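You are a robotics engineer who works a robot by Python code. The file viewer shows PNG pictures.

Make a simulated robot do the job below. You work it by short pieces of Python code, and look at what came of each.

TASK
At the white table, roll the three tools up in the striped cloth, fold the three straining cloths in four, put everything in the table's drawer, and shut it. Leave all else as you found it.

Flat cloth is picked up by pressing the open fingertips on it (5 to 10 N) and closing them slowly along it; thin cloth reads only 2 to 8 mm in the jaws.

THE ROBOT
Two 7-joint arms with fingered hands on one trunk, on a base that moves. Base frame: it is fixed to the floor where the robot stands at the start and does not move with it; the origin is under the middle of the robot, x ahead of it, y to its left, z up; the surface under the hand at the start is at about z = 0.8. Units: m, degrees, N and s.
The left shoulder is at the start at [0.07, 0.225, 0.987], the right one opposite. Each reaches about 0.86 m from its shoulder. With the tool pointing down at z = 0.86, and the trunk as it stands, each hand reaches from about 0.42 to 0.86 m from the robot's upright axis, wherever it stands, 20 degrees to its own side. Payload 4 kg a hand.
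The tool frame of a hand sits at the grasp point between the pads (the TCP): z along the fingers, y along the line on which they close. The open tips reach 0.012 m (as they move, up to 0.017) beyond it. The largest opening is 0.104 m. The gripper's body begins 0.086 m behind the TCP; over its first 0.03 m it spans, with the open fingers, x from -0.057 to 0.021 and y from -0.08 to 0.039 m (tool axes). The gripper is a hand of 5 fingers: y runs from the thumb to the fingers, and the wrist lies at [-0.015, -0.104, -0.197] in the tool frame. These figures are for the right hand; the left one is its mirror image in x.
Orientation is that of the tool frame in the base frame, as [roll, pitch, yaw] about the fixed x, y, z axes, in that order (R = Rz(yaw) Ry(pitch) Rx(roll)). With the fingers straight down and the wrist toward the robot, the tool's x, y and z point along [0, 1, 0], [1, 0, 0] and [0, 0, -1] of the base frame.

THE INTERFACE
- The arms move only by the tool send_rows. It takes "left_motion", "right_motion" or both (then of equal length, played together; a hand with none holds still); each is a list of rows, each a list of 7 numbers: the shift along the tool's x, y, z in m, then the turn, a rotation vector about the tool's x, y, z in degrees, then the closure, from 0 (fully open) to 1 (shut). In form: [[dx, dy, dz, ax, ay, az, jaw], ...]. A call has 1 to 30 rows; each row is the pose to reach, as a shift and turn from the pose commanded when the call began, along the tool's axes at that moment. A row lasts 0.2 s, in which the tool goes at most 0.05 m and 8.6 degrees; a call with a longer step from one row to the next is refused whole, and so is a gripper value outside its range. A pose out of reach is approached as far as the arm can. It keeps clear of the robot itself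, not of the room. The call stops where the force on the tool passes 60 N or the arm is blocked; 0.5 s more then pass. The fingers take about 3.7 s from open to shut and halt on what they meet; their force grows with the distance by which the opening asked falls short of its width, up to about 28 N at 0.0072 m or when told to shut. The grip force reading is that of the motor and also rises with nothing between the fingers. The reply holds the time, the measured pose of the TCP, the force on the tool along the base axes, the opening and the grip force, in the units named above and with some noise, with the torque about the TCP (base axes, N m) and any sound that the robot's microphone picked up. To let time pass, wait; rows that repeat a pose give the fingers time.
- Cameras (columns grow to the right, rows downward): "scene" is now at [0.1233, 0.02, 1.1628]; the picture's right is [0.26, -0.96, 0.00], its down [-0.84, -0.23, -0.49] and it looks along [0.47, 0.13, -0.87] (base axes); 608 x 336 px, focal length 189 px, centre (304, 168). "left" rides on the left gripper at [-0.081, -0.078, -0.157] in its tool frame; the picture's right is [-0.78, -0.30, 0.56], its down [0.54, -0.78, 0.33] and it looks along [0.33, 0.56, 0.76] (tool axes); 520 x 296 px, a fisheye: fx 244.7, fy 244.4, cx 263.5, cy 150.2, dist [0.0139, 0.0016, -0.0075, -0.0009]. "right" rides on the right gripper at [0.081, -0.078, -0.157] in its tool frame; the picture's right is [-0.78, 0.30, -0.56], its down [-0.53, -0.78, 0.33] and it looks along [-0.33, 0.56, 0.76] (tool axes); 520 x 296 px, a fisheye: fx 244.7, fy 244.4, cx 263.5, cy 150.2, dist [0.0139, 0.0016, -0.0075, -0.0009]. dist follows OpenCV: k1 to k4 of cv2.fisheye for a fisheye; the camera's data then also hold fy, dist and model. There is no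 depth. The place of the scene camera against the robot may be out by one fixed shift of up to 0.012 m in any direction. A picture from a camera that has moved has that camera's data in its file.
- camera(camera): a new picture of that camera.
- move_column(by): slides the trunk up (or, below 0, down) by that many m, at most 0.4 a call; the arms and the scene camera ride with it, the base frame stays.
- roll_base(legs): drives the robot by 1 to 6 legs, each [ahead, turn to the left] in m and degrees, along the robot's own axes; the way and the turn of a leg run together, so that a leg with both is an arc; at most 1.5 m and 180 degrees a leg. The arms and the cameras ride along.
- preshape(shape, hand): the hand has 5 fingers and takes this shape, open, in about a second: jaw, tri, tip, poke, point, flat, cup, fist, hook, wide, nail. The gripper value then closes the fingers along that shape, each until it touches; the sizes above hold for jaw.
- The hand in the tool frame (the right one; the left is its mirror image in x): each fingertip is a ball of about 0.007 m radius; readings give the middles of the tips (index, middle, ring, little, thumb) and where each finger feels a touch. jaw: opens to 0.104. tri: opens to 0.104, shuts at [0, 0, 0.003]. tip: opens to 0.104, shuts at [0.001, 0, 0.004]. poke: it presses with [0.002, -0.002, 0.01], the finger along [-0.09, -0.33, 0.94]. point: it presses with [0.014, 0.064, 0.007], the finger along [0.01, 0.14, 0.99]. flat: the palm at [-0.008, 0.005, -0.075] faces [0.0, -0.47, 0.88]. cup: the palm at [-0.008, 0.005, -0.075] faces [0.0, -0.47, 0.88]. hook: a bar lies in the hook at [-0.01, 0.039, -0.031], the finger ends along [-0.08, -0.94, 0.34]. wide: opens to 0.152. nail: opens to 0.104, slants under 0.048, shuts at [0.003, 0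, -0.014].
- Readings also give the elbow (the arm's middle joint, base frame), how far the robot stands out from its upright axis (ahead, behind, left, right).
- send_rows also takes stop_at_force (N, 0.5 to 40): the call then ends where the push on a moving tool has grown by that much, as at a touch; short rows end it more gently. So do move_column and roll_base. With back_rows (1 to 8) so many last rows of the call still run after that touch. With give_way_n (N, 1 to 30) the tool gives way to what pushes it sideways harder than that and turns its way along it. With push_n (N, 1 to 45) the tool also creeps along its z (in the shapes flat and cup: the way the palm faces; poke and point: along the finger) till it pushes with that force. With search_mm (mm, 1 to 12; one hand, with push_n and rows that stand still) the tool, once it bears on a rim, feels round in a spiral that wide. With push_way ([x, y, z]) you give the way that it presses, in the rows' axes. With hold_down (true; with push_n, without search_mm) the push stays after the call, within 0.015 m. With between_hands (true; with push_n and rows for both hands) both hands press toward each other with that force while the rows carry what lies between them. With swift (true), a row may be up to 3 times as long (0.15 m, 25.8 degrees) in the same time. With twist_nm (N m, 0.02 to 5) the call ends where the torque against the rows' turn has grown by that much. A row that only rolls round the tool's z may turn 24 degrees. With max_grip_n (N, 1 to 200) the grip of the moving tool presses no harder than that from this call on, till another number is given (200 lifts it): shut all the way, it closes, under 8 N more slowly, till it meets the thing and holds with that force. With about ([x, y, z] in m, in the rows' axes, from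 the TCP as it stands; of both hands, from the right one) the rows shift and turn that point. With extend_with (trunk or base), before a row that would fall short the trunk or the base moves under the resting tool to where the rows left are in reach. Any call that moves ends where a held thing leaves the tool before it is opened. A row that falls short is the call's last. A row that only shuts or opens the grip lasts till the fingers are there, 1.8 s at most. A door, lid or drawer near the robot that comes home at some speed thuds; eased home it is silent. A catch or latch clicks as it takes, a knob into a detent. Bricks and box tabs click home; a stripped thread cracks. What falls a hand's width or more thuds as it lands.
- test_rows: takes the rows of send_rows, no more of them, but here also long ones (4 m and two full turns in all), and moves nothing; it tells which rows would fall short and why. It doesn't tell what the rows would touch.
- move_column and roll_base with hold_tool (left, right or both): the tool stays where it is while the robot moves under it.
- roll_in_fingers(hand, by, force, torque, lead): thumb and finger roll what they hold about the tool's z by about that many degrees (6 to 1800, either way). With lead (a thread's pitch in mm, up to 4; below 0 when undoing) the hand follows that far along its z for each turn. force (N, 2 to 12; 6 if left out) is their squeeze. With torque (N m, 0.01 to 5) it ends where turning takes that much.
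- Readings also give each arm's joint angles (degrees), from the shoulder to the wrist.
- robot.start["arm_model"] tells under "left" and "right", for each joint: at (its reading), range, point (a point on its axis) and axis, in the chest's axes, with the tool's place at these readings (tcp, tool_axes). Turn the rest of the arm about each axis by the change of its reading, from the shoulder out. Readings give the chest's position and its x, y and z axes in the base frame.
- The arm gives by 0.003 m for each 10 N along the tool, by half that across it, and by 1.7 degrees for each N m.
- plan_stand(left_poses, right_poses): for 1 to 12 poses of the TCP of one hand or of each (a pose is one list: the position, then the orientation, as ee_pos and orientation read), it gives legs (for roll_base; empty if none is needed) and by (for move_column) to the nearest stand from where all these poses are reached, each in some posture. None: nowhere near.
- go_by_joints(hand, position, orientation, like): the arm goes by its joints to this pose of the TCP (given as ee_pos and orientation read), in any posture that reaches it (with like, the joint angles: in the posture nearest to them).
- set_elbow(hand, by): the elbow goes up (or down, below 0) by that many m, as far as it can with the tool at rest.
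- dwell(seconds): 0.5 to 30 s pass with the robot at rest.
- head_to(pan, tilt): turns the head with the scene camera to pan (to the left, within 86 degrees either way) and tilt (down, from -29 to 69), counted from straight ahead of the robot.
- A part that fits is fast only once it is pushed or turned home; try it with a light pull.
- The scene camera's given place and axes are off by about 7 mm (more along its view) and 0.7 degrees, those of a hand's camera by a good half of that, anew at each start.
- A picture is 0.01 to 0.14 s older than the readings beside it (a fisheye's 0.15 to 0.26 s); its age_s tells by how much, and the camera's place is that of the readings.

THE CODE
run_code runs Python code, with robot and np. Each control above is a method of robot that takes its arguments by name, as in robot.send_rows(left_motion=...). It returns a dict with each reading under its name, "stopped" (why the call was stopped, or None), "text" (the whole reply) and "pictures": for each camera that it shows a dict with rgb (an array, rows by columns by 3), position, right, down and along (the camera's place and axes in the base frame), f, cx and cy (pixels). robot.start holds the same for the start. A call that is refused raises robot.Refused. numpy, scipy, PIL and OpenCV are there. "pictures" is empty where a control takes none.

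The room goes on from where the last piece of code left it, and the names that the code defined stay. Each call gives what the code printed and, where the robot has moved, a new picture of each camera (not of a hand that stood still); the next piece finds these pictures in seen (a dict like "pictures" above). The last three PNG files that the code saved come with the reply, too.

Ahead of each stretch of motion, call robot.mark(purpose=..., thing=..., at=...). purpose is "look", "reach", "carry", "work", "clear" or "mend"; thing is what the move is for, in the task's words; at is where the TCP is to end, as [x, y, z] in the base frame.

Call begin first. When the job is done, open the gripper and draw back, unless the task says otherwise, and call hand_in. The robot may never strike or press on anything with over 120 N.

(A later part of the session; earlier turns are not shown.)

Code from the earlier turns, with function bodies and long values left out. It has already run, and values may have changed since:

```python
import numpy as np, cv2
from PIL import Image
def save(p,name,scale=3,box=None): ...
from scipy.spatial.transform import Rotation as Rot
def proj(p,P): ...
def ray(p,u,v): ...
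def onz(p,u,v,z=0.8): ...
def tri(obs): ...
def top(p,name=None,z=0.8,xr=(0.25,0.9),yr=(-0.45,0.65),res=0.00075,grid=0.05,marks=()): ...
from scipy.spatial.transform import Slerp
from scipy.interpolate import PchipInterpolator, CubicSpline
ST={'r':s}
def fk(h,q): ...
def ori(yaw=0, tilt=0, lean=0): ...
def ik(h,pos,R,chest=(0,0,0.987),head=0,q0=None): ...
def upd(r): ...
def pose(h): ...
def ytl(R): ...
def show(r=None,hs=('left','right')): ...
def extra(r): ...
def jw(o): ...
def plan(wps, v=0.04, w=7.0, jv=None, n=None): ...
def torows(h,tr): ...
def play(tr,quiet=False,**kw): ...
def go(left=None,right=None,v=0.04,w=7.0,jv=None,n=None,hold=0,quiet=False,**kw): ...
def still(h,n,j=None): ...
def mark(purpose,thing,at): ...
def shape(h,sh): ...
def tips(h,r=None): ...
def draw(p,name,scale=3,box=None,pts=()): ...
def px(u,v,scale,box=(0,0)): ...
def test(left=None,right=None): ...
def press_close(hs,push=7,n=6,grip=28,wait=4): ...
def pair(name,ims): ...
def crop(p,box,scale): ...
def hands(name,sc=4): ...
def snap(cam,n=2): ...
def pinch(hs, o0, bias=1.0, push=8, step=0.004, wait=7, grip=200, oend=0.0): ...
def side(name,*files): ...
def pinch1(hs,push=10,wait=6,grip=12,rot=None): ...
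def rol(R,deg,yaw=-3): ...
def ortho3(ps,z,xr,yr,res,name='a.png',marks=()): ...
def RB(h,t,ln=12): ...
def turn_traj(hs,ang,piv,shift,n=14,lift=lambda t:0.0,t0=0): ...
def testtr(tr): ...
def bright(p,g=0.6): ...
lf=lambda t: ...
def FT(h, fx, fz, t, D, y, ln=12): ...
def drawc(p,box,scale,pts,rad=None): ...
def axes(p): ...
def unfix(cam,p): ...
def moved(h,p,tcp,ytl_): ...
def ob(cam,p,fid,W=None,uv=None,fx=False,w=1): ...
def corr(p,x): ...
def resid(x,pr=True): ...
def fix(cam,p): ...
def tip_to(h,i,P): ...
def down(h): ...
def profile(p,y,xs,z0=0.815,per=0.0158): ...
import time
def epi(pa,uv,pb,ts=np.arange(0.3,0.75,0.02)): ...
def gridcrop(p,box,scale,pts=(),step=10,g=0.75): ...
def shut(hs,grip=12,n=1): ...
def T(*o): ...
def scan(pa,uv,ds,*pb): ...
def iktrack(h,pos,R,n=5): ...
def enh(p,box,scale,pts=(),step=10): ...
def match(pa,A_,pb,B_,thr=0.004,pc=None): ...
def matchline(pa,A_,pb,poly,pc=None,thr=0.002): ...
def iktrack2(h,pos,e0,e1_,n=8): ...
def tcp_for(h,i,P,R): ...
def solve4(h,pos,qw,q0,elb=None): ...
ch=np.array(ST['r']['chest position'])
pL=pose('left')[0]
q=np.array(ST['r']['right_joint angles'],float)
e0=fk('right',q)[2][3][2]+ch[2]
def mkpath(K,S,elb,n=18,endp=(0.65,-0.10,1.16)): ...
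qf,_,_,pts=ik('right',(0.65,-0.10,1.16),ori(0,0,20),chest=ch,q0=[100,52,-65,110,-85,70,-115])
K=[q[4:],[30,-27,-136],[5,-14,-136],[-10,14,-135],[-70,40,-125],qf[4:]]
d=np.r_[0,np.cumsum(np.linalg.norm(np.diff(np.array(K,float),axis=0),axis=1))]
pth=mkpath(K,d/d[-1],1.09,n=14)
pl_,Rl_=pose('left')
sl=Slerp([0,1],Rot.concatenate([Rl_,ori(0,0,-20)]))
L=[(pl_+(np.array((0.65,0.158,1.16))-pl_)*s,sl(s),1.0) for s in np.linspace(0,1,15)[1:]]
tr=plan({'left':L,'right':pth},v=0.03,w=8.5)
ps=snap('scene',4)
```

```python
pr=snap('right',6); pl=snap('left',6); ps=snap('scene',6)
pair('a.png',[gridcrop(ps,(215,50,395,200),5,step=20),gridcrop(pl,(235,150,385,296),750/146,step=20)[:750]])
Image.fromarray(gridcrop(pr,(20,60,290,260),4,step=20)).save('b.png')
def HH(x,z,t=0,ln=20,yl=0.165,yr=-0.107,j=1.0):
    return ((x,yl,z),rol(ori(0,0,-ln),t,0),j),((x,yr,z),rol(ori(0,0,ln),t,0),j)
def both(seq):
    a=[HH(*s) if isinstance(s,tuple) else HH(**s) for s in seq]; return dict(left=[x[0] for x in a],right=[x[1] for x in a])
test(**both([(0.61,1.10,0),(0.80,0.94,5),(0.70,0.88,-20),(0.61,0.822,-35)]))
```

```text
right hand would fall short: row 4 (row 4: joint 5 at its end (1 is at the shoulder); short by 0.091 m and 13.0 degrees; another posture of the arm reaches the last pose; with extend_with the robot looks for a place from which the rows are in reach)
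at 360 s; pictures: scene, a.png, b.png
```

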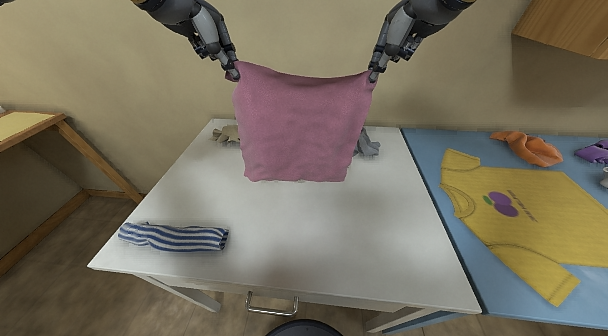

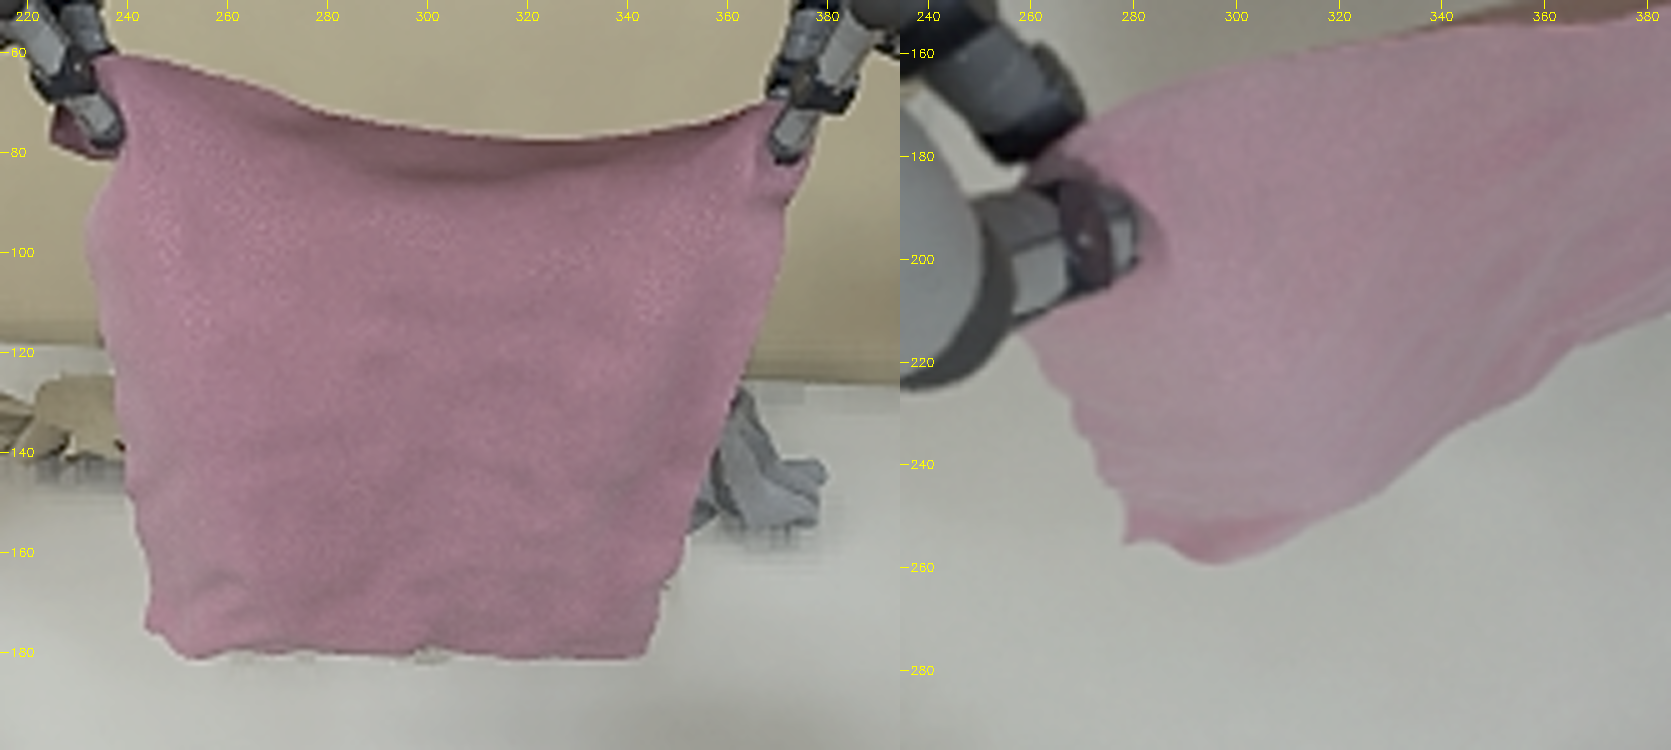

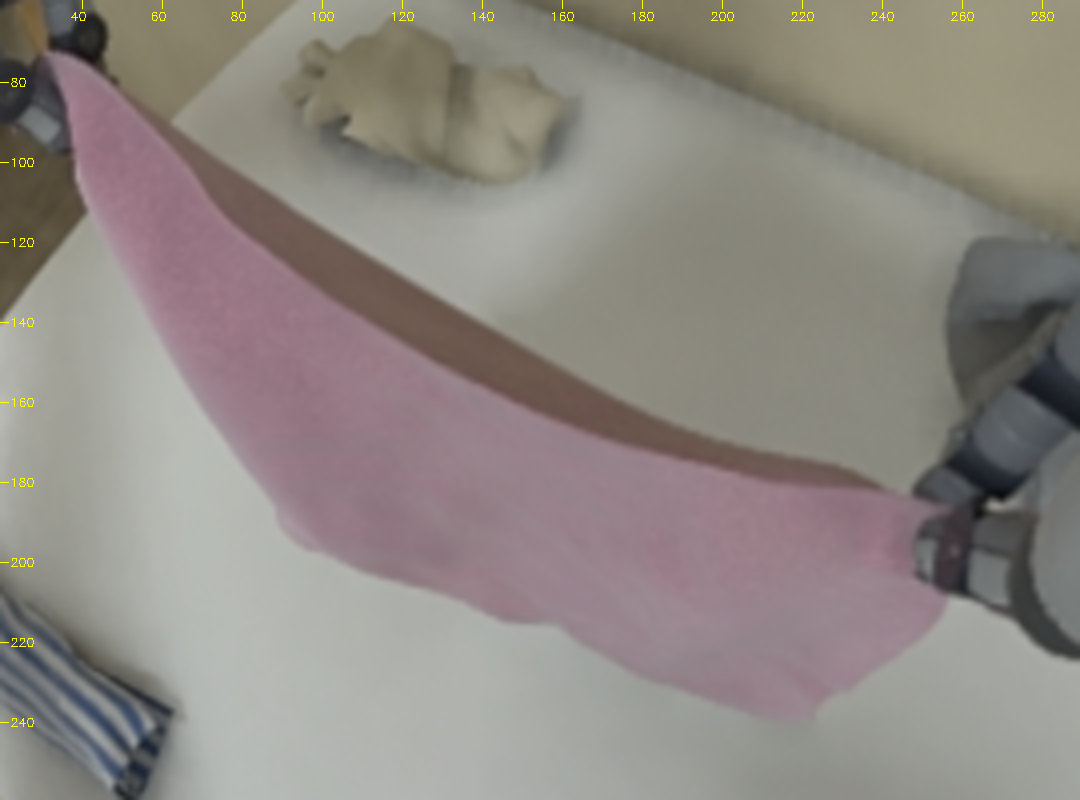

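```python
G=pose('left')[0]
T((ps,243.7,175),(pl,278,255.5)); T((ps,252,181),(pl,295,259.5)); G=pose('right')[0]; T((ps,344,180.5),(pr,222.5,238.5))
for xe,t,ln in [(0.61,-20,20),(0.61,-10,20),(0.61,0,20),(0.64,-20,20),(0.64,-30,20),(0.62,-20,8),(0.62,-30,8)]:
    print(xe,t,ln,end=''); test(**both([(0.62,1.10,0),(0.80,0.94,5),(0.70,0.88,t/2,ln),(xe,0.82,t,ln)]))
```

```text
[0.643 0.209 0.873] [0.003 0.003] dist 0.292
[0.625 0.182 0.866] [0.003 0.003] dist 0.295
[ 0.66  -0.1    0.847] [0.001 0.001] dist 0.314
0.61 -20 20  right hand would fall short: row 4 (row 4: joint 5 at its end (1 is at the shoulder); short by 0.032 m and 3.0 degrees; another posture of the arm reaches the last pose; with extend_with the robot looks for a place from which the rows are in reach)
0.61 -10 20  every row is in reach
0.61 0 20  every row is in reach
0.64 -20 20  right hand would fall short: row 4 (row 4: joint 5 at its end (1 is at the shoulder); short by 0.019 m and 2.0 degrees; another posture of the arm reaches the last pose; with extend_with the robot looks for a place from which the rows are in reach)
0.64 -30 20  right hand would fall short: row 4 (row 4: joint 5 at its end (1 is at the shoulder); short by 0.05 m and 8.0 degrees; another posture of the arm reaches the last pose; with extend_with the robot looks for a place from which the rows are in reach)
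0.62 -20 8  right hand would fall short: row 4 (row 4: joint 5 at its end (1 is at the shoulder); short by 0.014 m and 1.0 degrees; another posture of the arm reaches the last pose; with extend_with the robot looks for a place from which the rows are in reach)
0.62 -30 8  right hand would fall short: row 4 (row 4: joint 5 at its end (1 is at the shoulder); short by 0.053 m and 9.0 degrees; another posture of the arm reaches the last pose; with extend_with the robot looks for a place from which the rows are in reach)
at 360 s; pictures: scene
```

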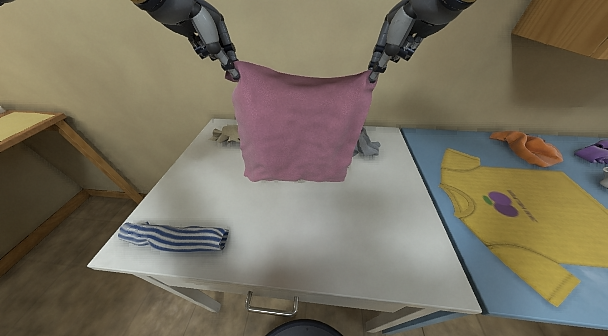

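```python
def H2(xl,xr,zl,zr,tl=0,tr_=0,yl=0.165,yr=-0.107,ln=20,j=1.0):
    return ((xl,yl,zl),rol(ori(0,0,-ln),tl,0),j),((xr,yr,zr),rol(ori(0,0,ln),tr_,0),j)
def seq2(*s): return dict(left=[x[0] for x in s],right=[x[1] for x in s])
mark('work','pink straining cloth',(0.80,0.165,0.935))
r=go(**seq2(H2(0.625,0.625,1.11,1.13),H2(0.66,0.66,1.065,1.085,3,3),H2(0.80,0.80,0.935,0.95,5,5)),v=0.022,w=5)
time.sleep(1)
ps=snap('scene',6); pl=snap('left',4); pr=snap('right',4)
save(bright(ps,0.8),'s.png',4,(190,60,420,240))
ortho3([ps,pl,pr],0.802,(0.52,0.86),(-0.17,0.26),0.0007,'a.png')
```

```text
t 364.3 stopped None
  left [0.8012, 0.1669, 0.936] ytl [  0.3   4.8 -19.7] F [0.8, -0.4, 1.8] open 0.0 grip 12.1 q [100, 39, -100, 78, 90, -52, 48]
  right [0.8006, -0.1059, 0.9502] ytl [ 0.3  4.9 20. ] F [1.2, 0.9, 0.4] open 0.0 grip 11.8 q [114, 28, -122, 77, -75, 41, -127]
   > left joints allow a turn about the tool's z of: [80.0, -90.0]
   > right joints allow a turn about the tool's z of: [90.0, -30.0]
at 365 s; pictures: scene, right, left, s.png, a.png
```

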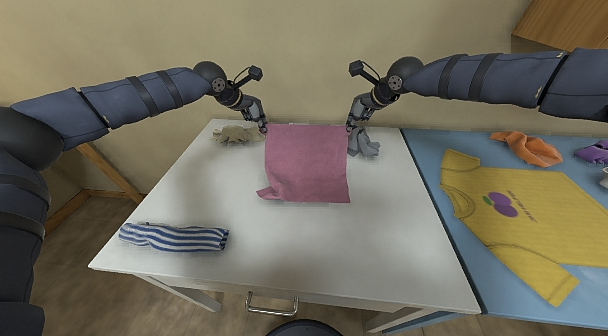

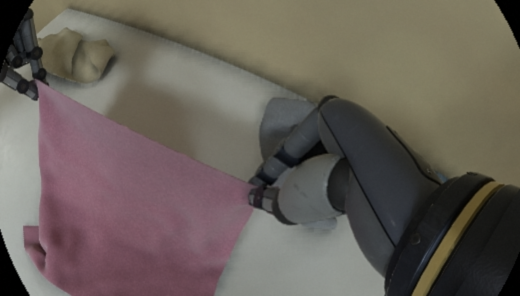

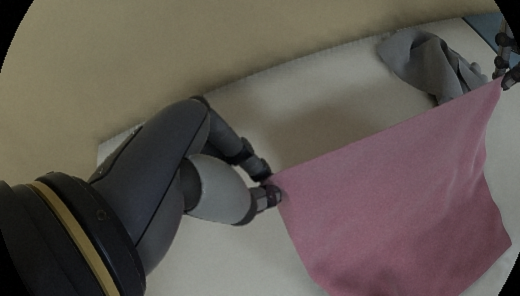

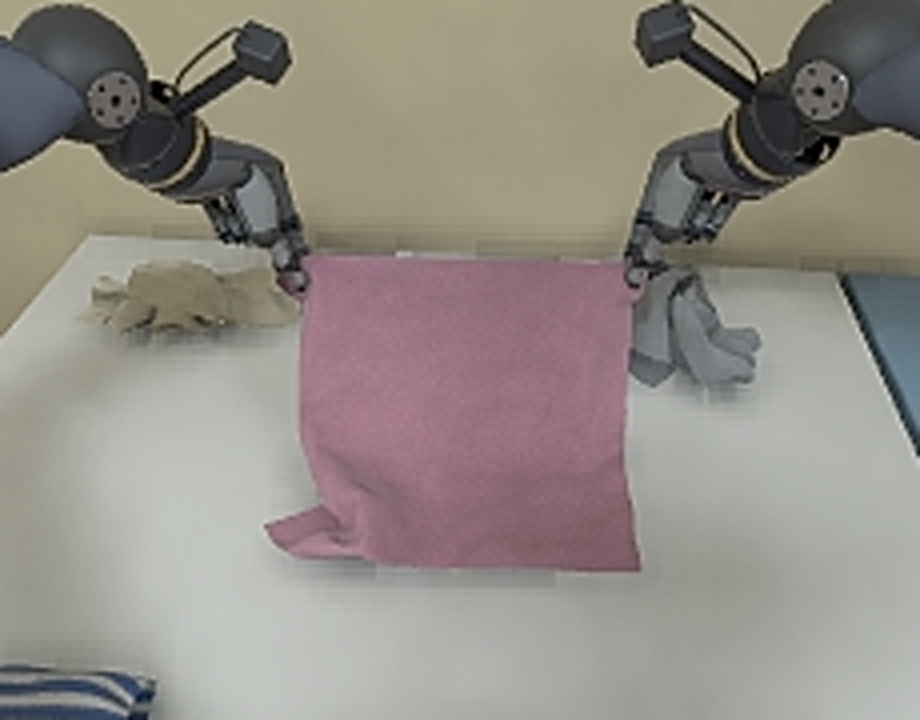

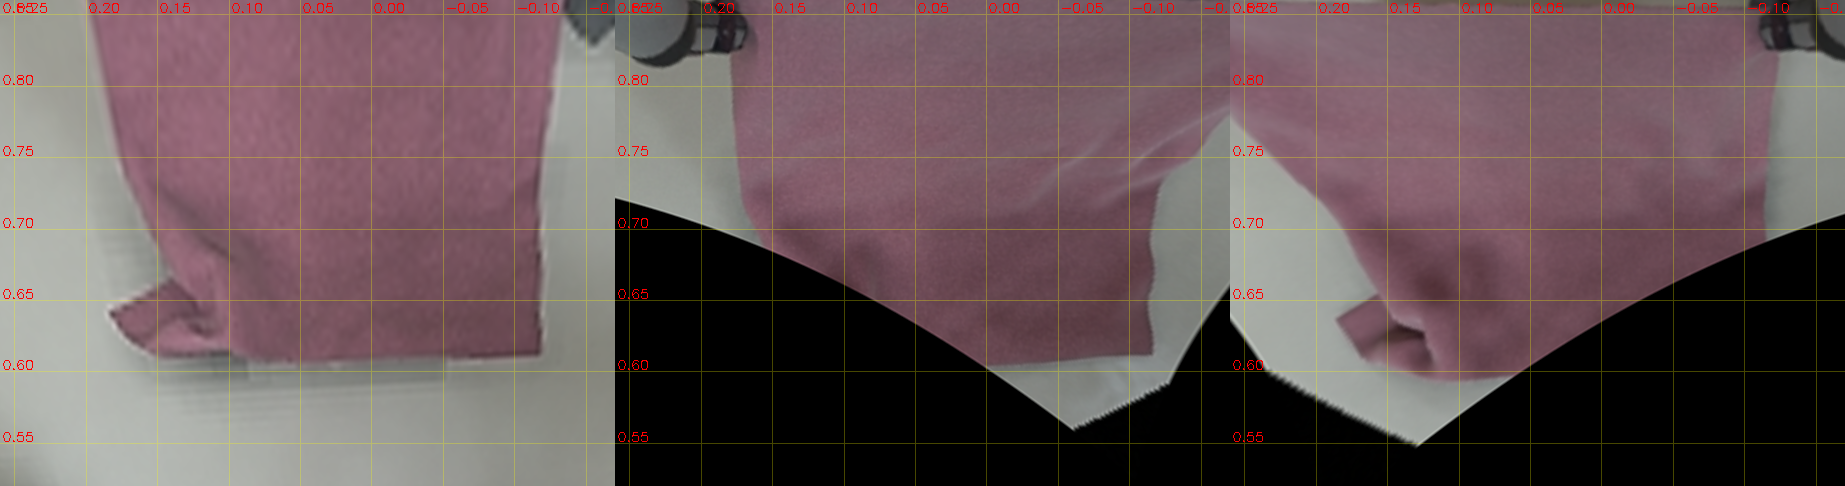

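```python
ps=snap('scene',10); pr=snap('right',8)
pair('a.png',[enh(ps,(245,150,305,215),12),enh(pr,(10,191,110,296),780/105)[:780]])
G=pose('left')[0]
T((ps,256,191.5),(pr,23,227))
```

```text
[0.636 0.181 0.806] [0.001 0.001] dist 0.211
at 365 s; pictures: a.png
```

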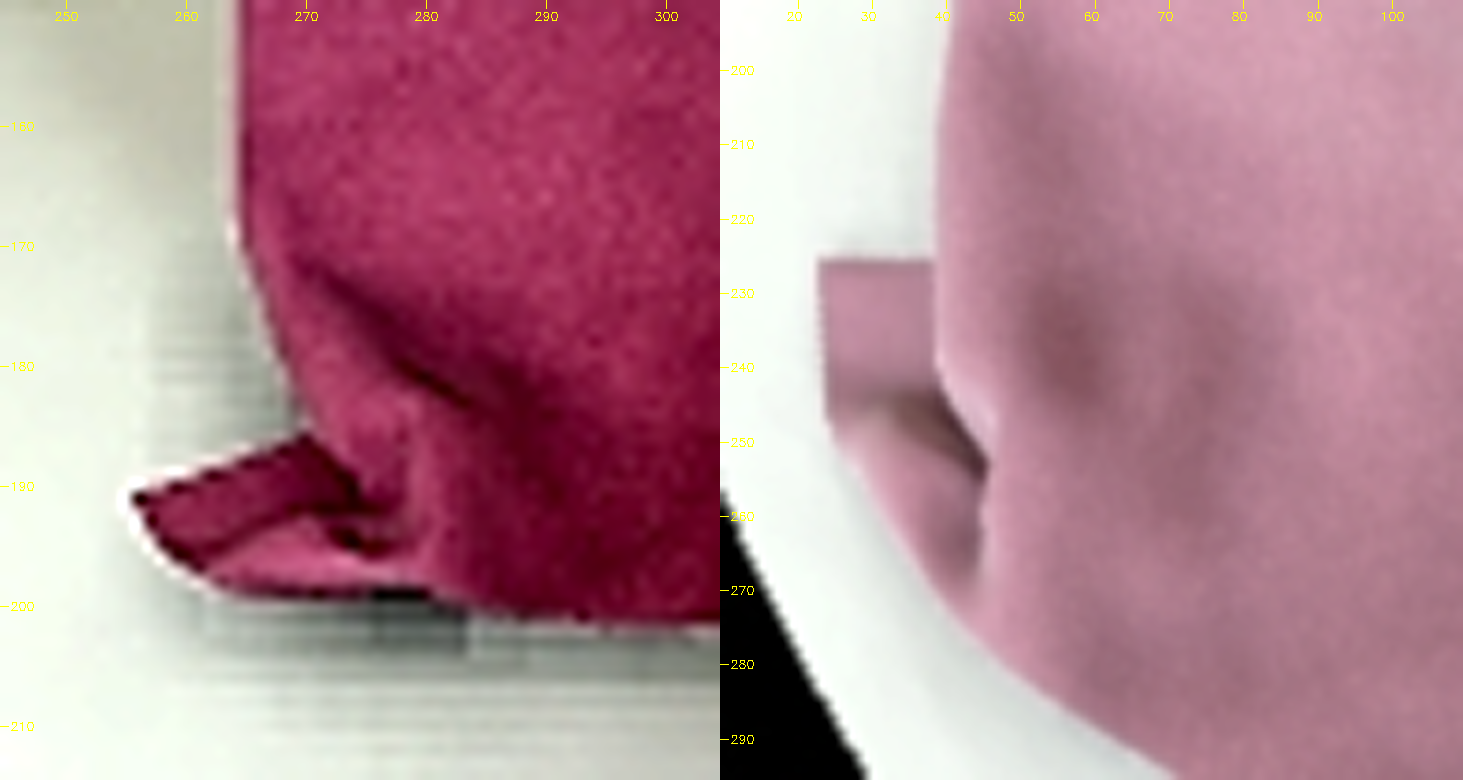

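```python
mark('work','pink straining cloth',(0.63,0.167,0.82))
r=go(**seq2(H2(0.735,0.735,0.922,0.93,-8,-2,0.166,-0.105),H2(0.665,0.667,0.872,0.877,-22,-7,0.166,-0.105),H2(0.632,0.632,0.835,0.835,-32,-11,0.166,-0.105)),v=0.02,w=5)
ps=snap('scene',6); pl=snap('left',4); pr=snap('right',4)
save(bright(ps,0.8),'s.png',5,(210,110,400,230))
ortho3([ps,pl,pr],0.803,(0.54,0.82),(-0.17,0.26),0.0007,'a.png')
```

```text
t 367.5 stopped None
  left [0.6319, 0.1663, 0.835] ytl [  0.1 -32.2 -20.1] F [2.7, 1.2, 1.9] open 0.0 grip 11.9 q [69, 66, -102, 131, -17, -51, 115]
  right [0.6318, -0.1045, 0.8351] ytl [ -0.2 -10.7  20.2] F [0.9, -0.8, 0.6] open 0.0 grip 12.1 q [98, 49, -120, 127, -157, 52, -65]
   > left joints allow a turn about the tool's z of: [310.0, -100.0]
   > right joints allow a turn about the tool's z of: [290.0, -100.0]
at 368 s; pictures: scene, right, left, s.png, a.png
```

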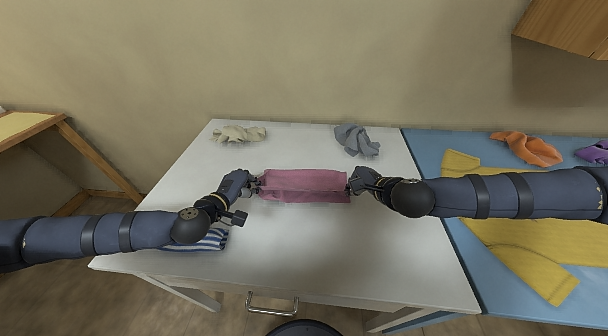

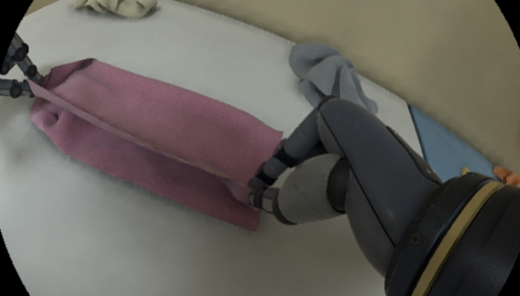

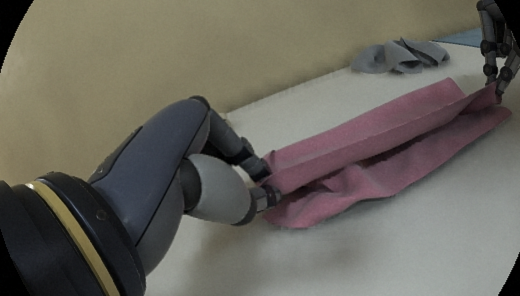

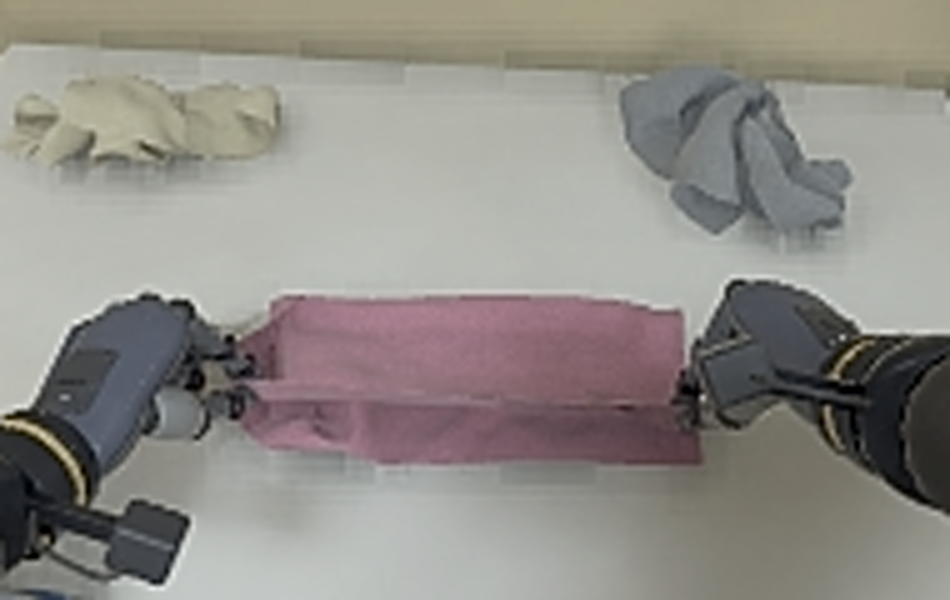

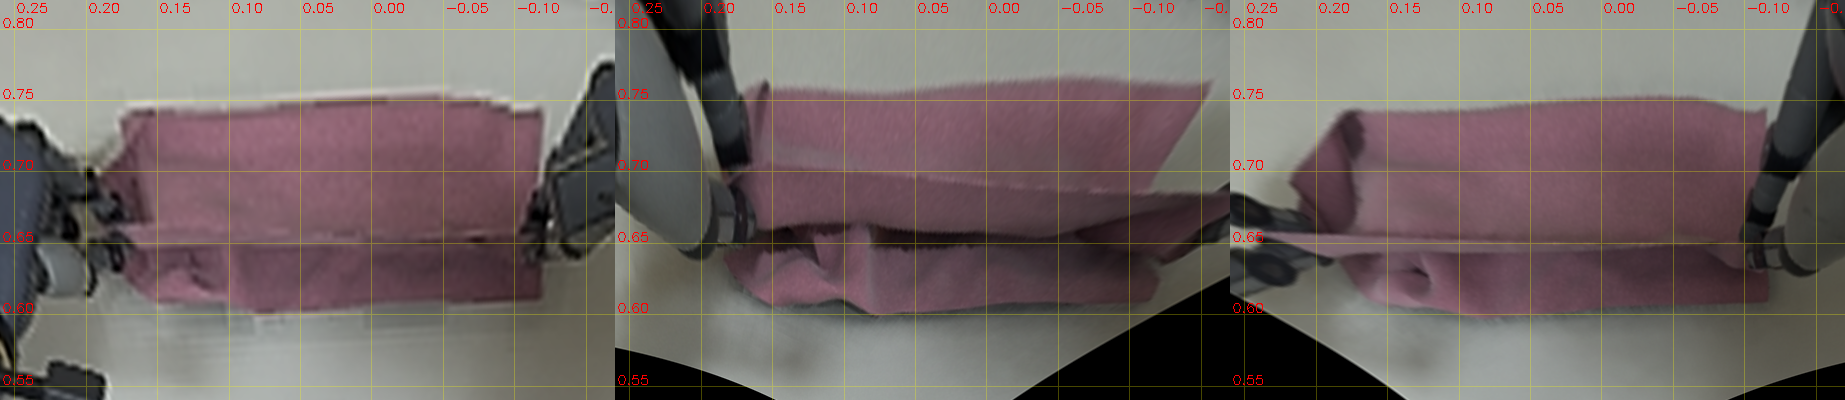

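```python
save(bright(pl,0.6),'l.png',4.5,(235,50,520,250)); save(bright(pr,0.6),'r.png',4.5,(0,30,300,250))
save(bright(ps,0.7),'s.png',10,(245,160,365,210))
```

```text
at 368 s; pictures: l.png, r.png, s.png
```

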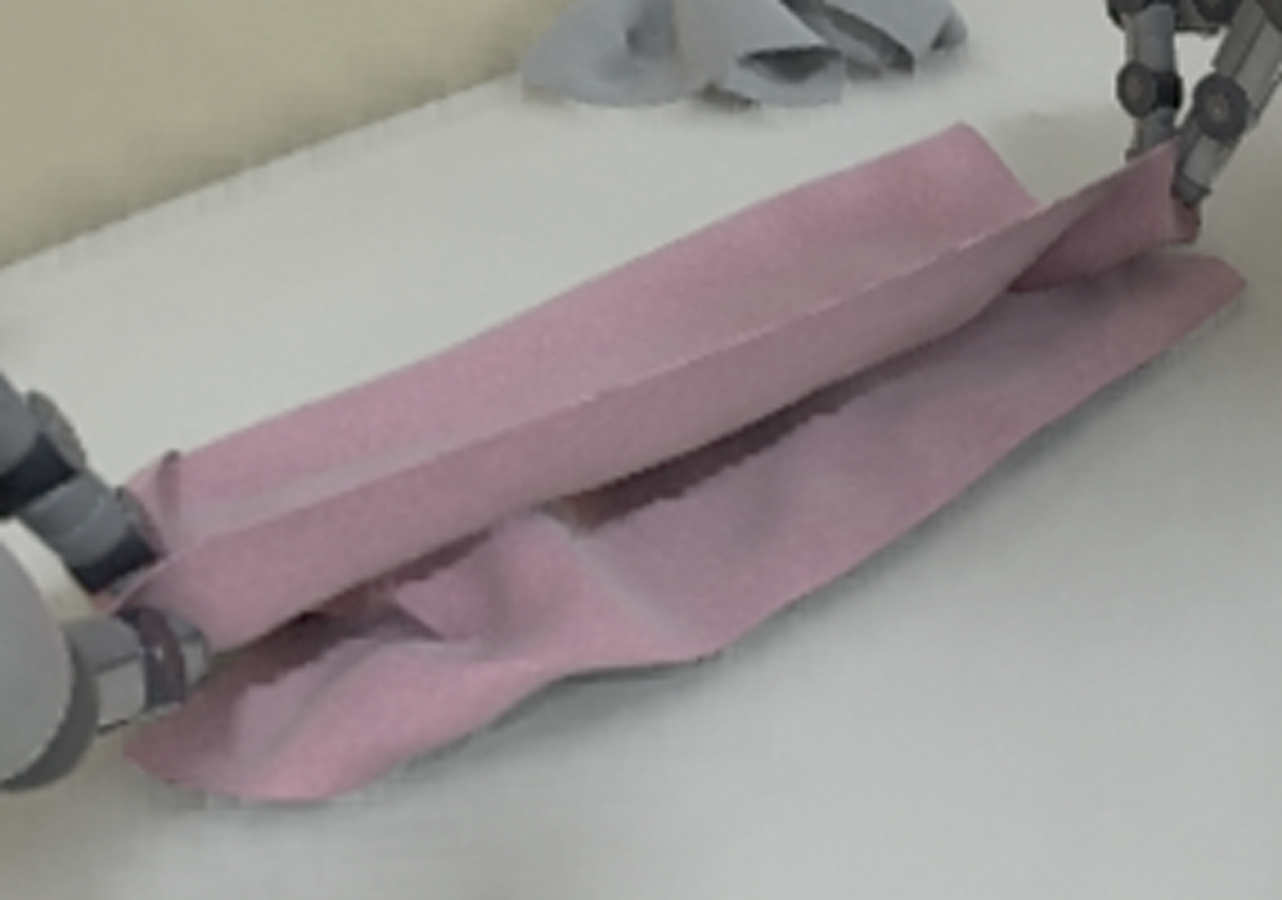

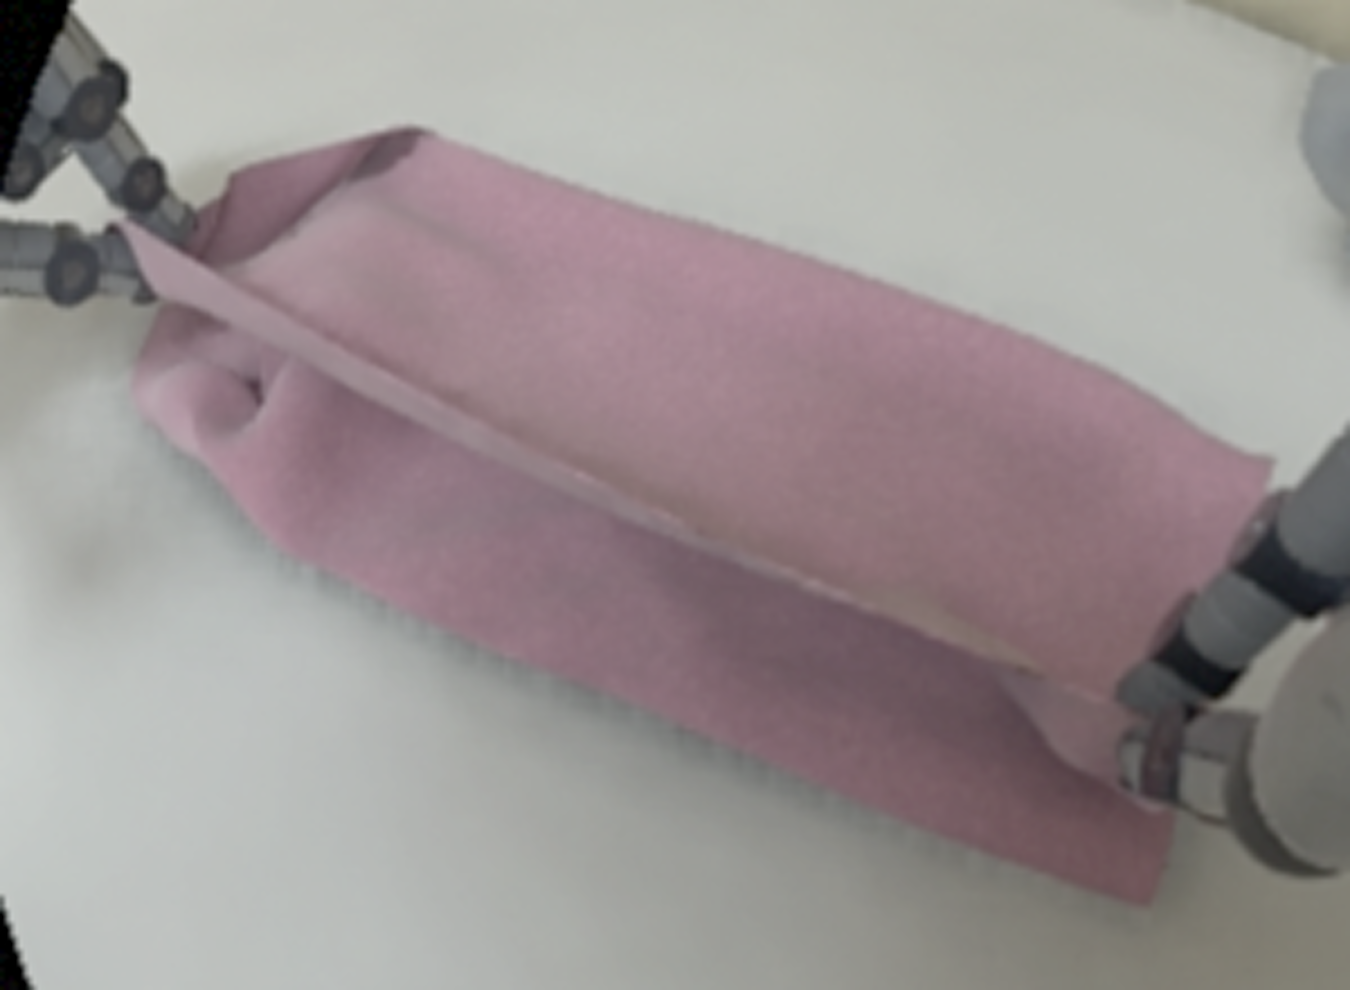

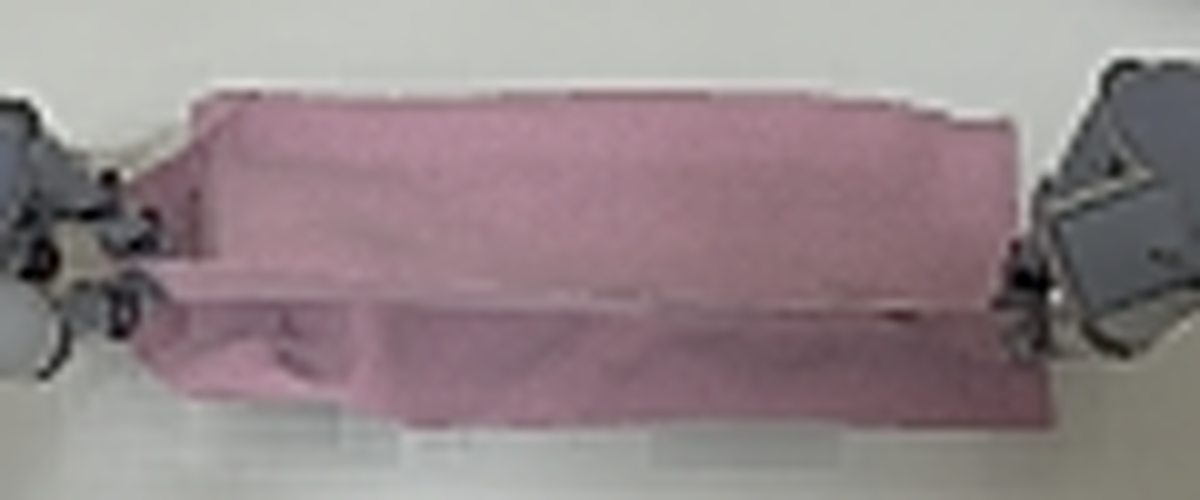

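```python
mark('work','pink straining cloth',(0.625,0.168,0.82))
r=go(**seq2(H2(0.626,0.621,0.821,0.819,-36,-11,0.167,-0.106)),v=0.01,w=4)
mark('clear','pink straining cloth',(0.60,0.24,0.90))
r=upd(robot.send_rows(left_motion=still('left',1,jw(0.016)),right_motion=still('right',1,jw(0.016))))
r=go(**seq2(H2(0.607,0.603,0.827,0.823,-36,-11,0.185,-0.118,j=jw(0.03)),H2(0.595,0.595,0.845,0.84,-30,-9,0.215,-0.145,j=jw(0.04)),H2(0.61,0.61,0.92,0.92,-10,0,0.26,-0.19,j=jw(0.055))),v=0.02,w=5,jv=0.055)
ps=snap('scene',6); pl=snap('left',4); pr=snap('right',4)
save(bright(ps,0.7),'s.png',8,(235,150,375,220))
ortho3([ps,pl,pr],0.803,(0.54,0.82),(-0.17,0.26),0.0007,'a.png')
```

```text
t 368.6 stopped None
  left [0.6261, 0.1671, 0.821] ytl [  0.  -35.7 -19.8] F [2.3, -0.7, 3.5] open 0.0 grip 11.2 q [64, 66, -102, 130, -28, -52, 119]
  right [0.6211, -0.106, 0.8189] ytl [ -0.1 -11.1  20.2] F [0.6, 0.5, 0.3] open 0.0 grip 11.7 q [95, 50, -120, 128, -162, 53, -64]
   > left joints allow a turn about the tool's z of: [50.0, -110.0]
   > right joints allow a turn about the tool's z of: [290.0, -100.0]
t 372.8 stopped None
  left [0.6101, 0.2595, 0.9202] ytl [ -0.2 -10.1 -19.9] F [1.7, 1.3, -0.8] open 0.0545 grip 0.0 q [90, 84, -92, 130, 60, -44, 64]
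  right [0.6096, -0.1899, 0.9205] ytl [ 0.1 -0.4 19.8] F [-0.1, 0.4, -0.9] open 0.0538 grip 0.1 q [117, 67, -118, 128, -114, 49, -102]
   > left joints allow a turn about the tool's z of: [20.0, -120.0]
   > right joints allow a turn about the tool's z of: [310.0, -30.0]
at 373 s; pictures: scene, right, left, s.png, a.png
```

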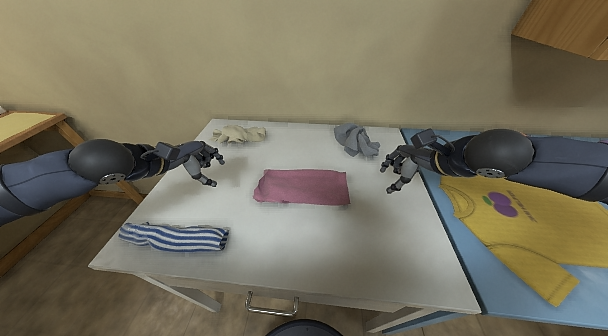

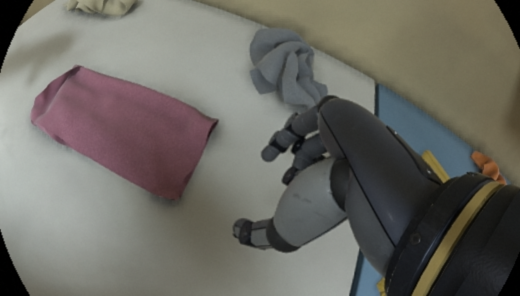

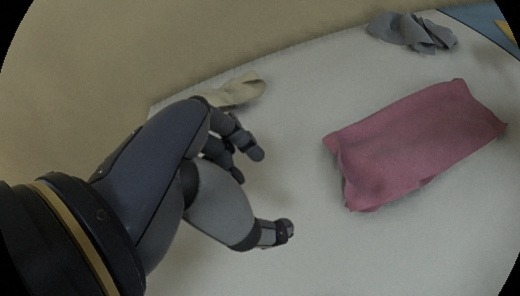

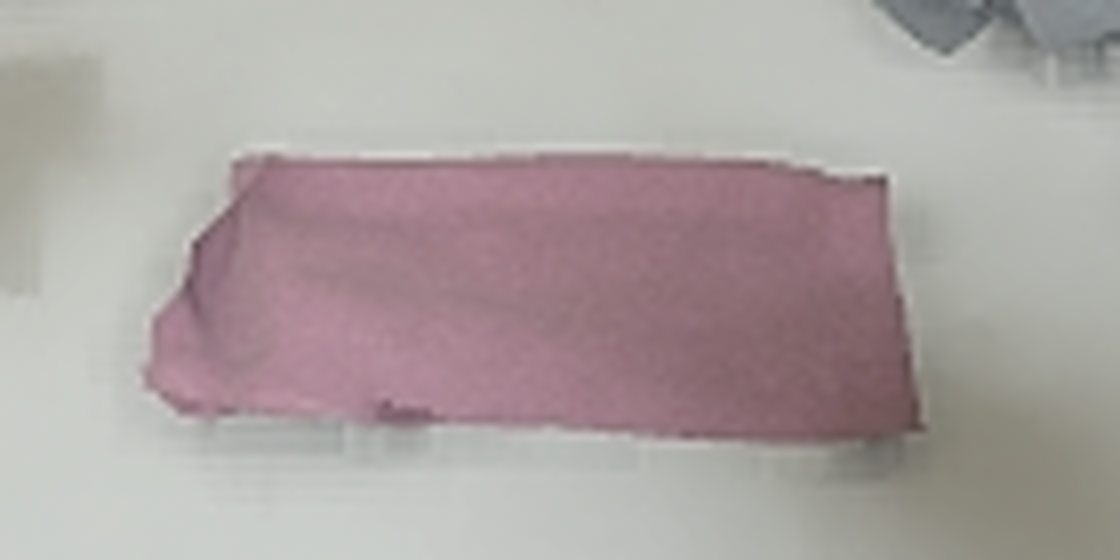

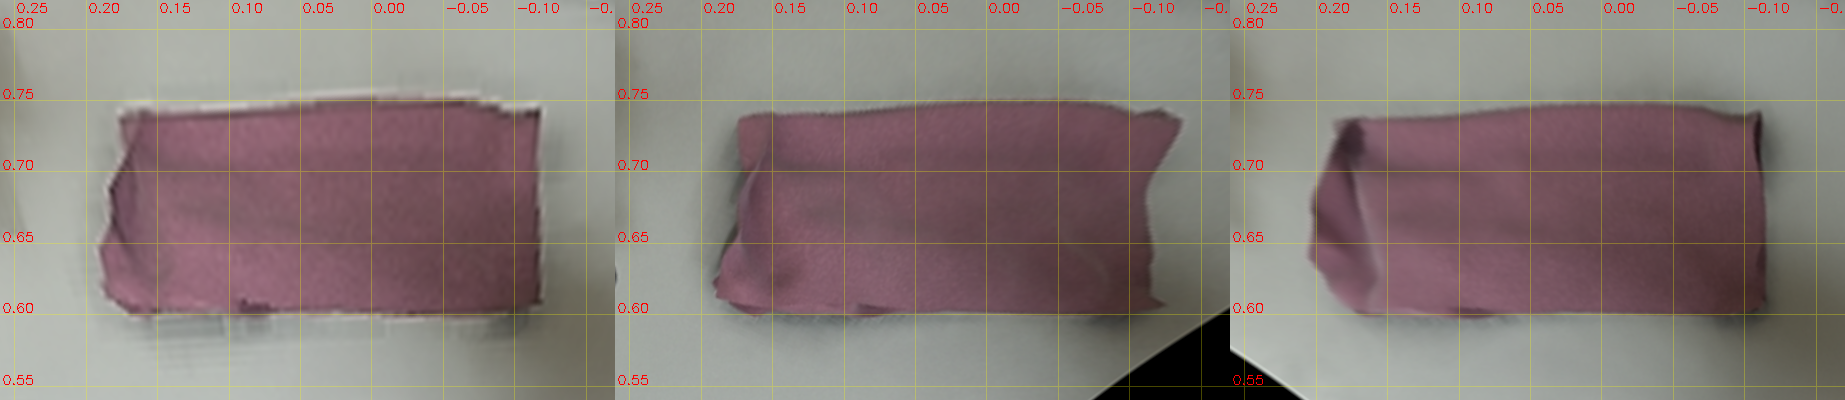

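```python
Rg=ori(-90,0.2,0); P=np.array([0.673,0.037,0.8185])
tr=plan({'left':[((0.655,0.12,0.91),ori(-55,0,-8),jw(0.06)),(P+[0,0.003,0.035],Rg,jw(0.06)),(P,Rg,jw(0.06))]},v=0.03,w=7.5)
testtr(tr)
mark('reach','pink straining cloth',P)
r=play(tr)
print(tips('left')[[0,4]])
r=upd(robot.send_rows(left_motion=still('left',7),push_n=12)); show(r,['left']); print(tips('left')[[0,4]])
r=pinch1(['left'],wait=0,grip=14,push=12)
pl=snap('left',4); pr=snap('right',4); ps=snap('scene',4)
save(bright(pl,0.7),'l.png',4,(150,80,430,296)); save(bright(pr,0.7),'r.png',4,(0,0,280,230))
```

```text
every row is in reach
t 376.3 stopped None
  left [0.6733, 0.0375, 0.8185] ytl [-89.9   0.2   0. ] F [0.8, 0.4, 1.8] open 0.0594 grip 0.1 q [82, 30, -90, 82, 110, -57, -46]
   > left joints allow a turn about the tool's z of: [120.0, -210.0]
[[ 0.673 -0.001  0.815]
 [ 0.673  0.076  0.816]]
t 378.2 stopped None
  left [0.6733, 0.0363, 0.8119] ytl [-89.9  -0.3   0.4] F [-0.7, 2.0, 13.2] open 0.0611 grip 0.0 q [81, 30, -90, 82, 109, -56, -47]
[[0.674 0.001 0.808]
 [0.673 0.075 0.809]]
t 380.1 stopped None
  left [0.6736, 0.0372, 0.8088] ytl [-89.8   0.1   0.3] F [1.4, 3.0, 8.6] open 0.0244 grip 13.8 q [81, 30, -90, 82, 109, -56, -47]
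   > left_touch: [-, -, -, -, [-0.0049, -0.0109, 0.0086]]
   > left joints allow a turn about the tool's z of: [120.0, -210.0]
left [-0.0025, 0.0082, 0.0002] [-0.0017, -0.0087, -0.001] [1.64, 2.04, 9.17]
at 381 s; pictures: scene, left, l.png, r.png
```

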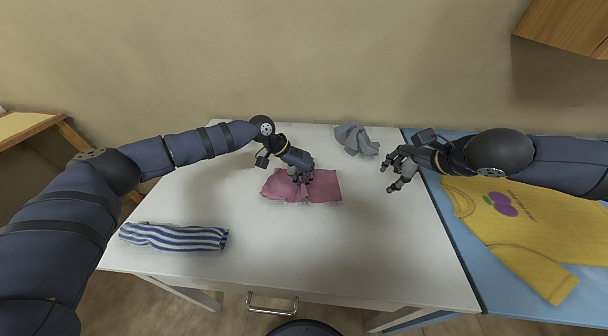

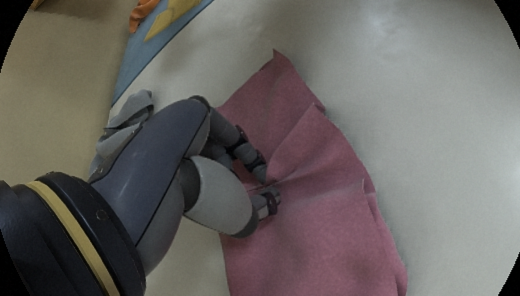

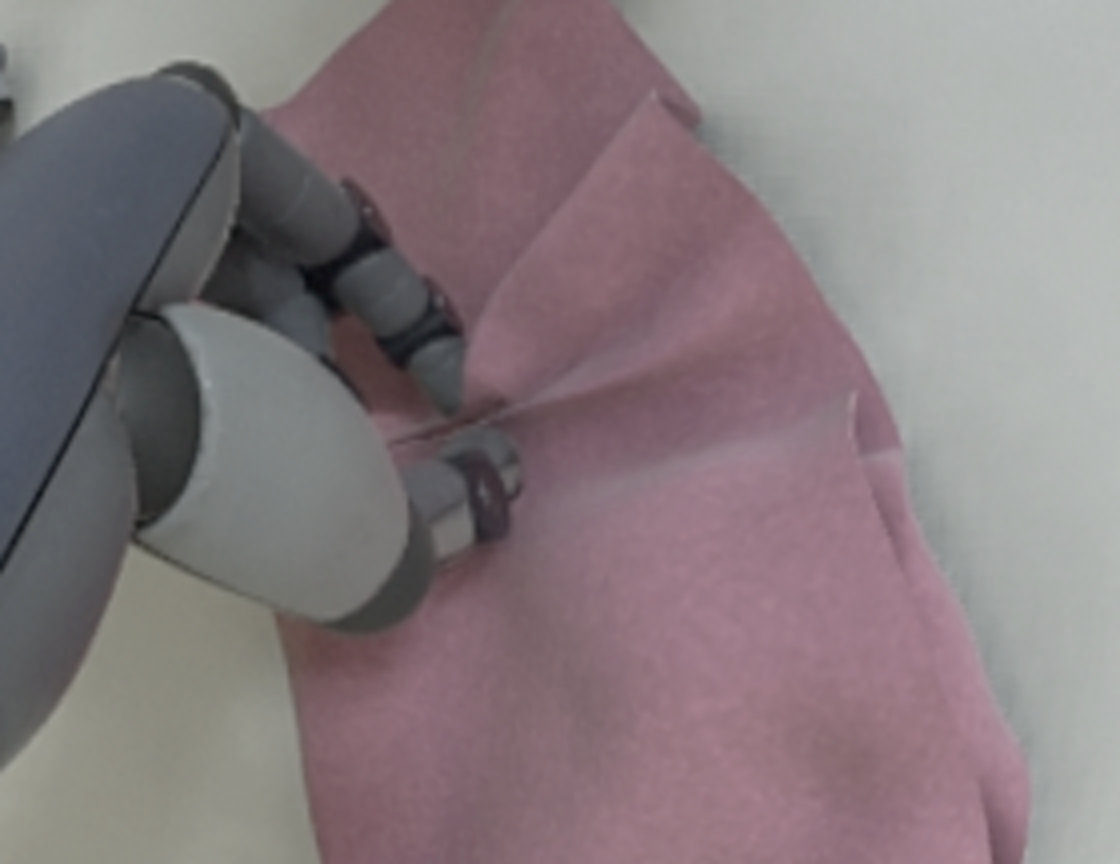

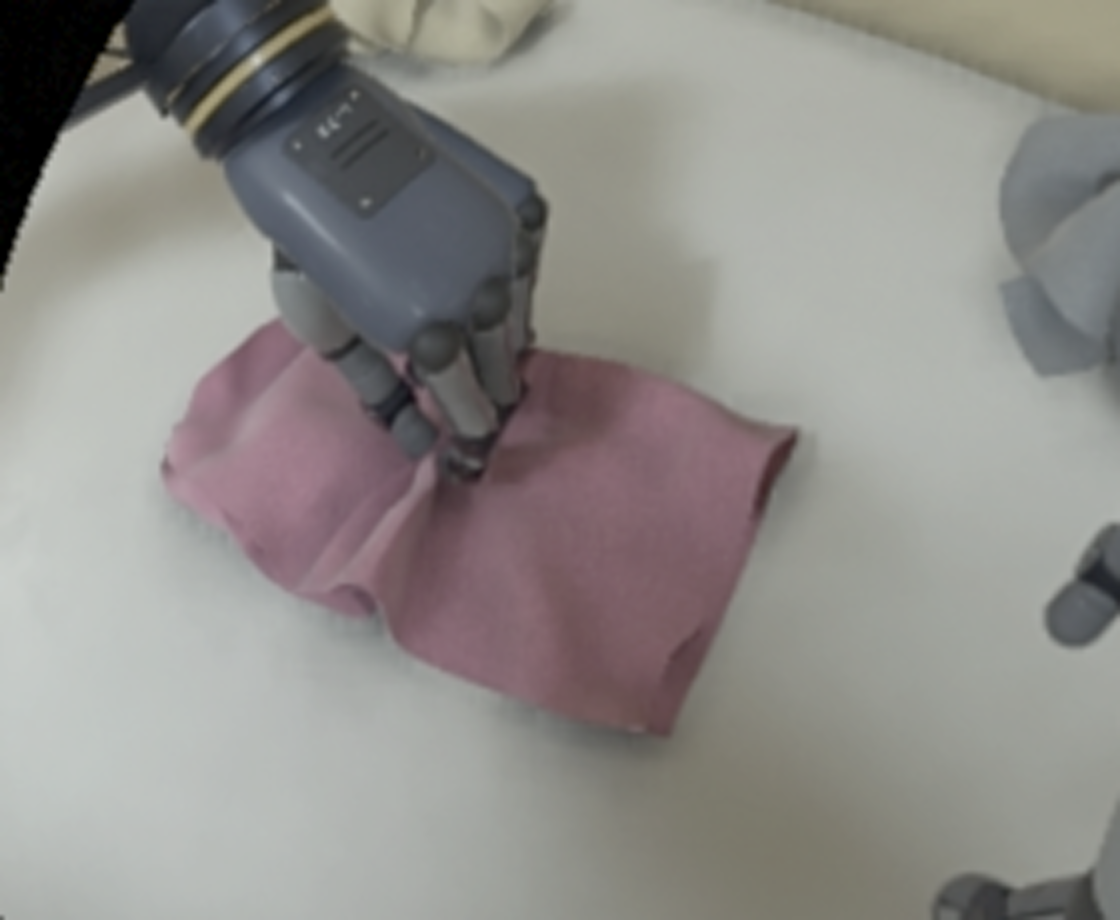

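```python
mark('work','pink straining cloth',(0.673,0.037,0.99))
r=go(left=[((0.673,0.037,0.885),Rg,1.0)],v=0.015)
print(r['left_fingertips'][0],r['left_fingertips'][4])
pl=snap('left',4); pr=snap('right',4); ps=snap('scene',4)
save(bright(pl,0.7),'l.png',4,(150,80,430,296)); save(bright(pr,0.7),'r.png',4,(0,0,280,230))
```

```text
t 382.4 stopped None
  left [0.6725, 0.037, 0.881] ytl [-90.3   0.2  -0.4] F [1.4, 0.7, -1.7] open 0.0066 grip 13.9 q [87, 30, -87, 83, 112, -63, -44]
   > left joints allow a turn about the tool's z of: [120.0, -210.0]
[-0.0013, 0.0073, 0.0033] [-0.0004, -0.0088, 0.0019]
at 383 s; pictures: scene, left, l.png, r.png
```

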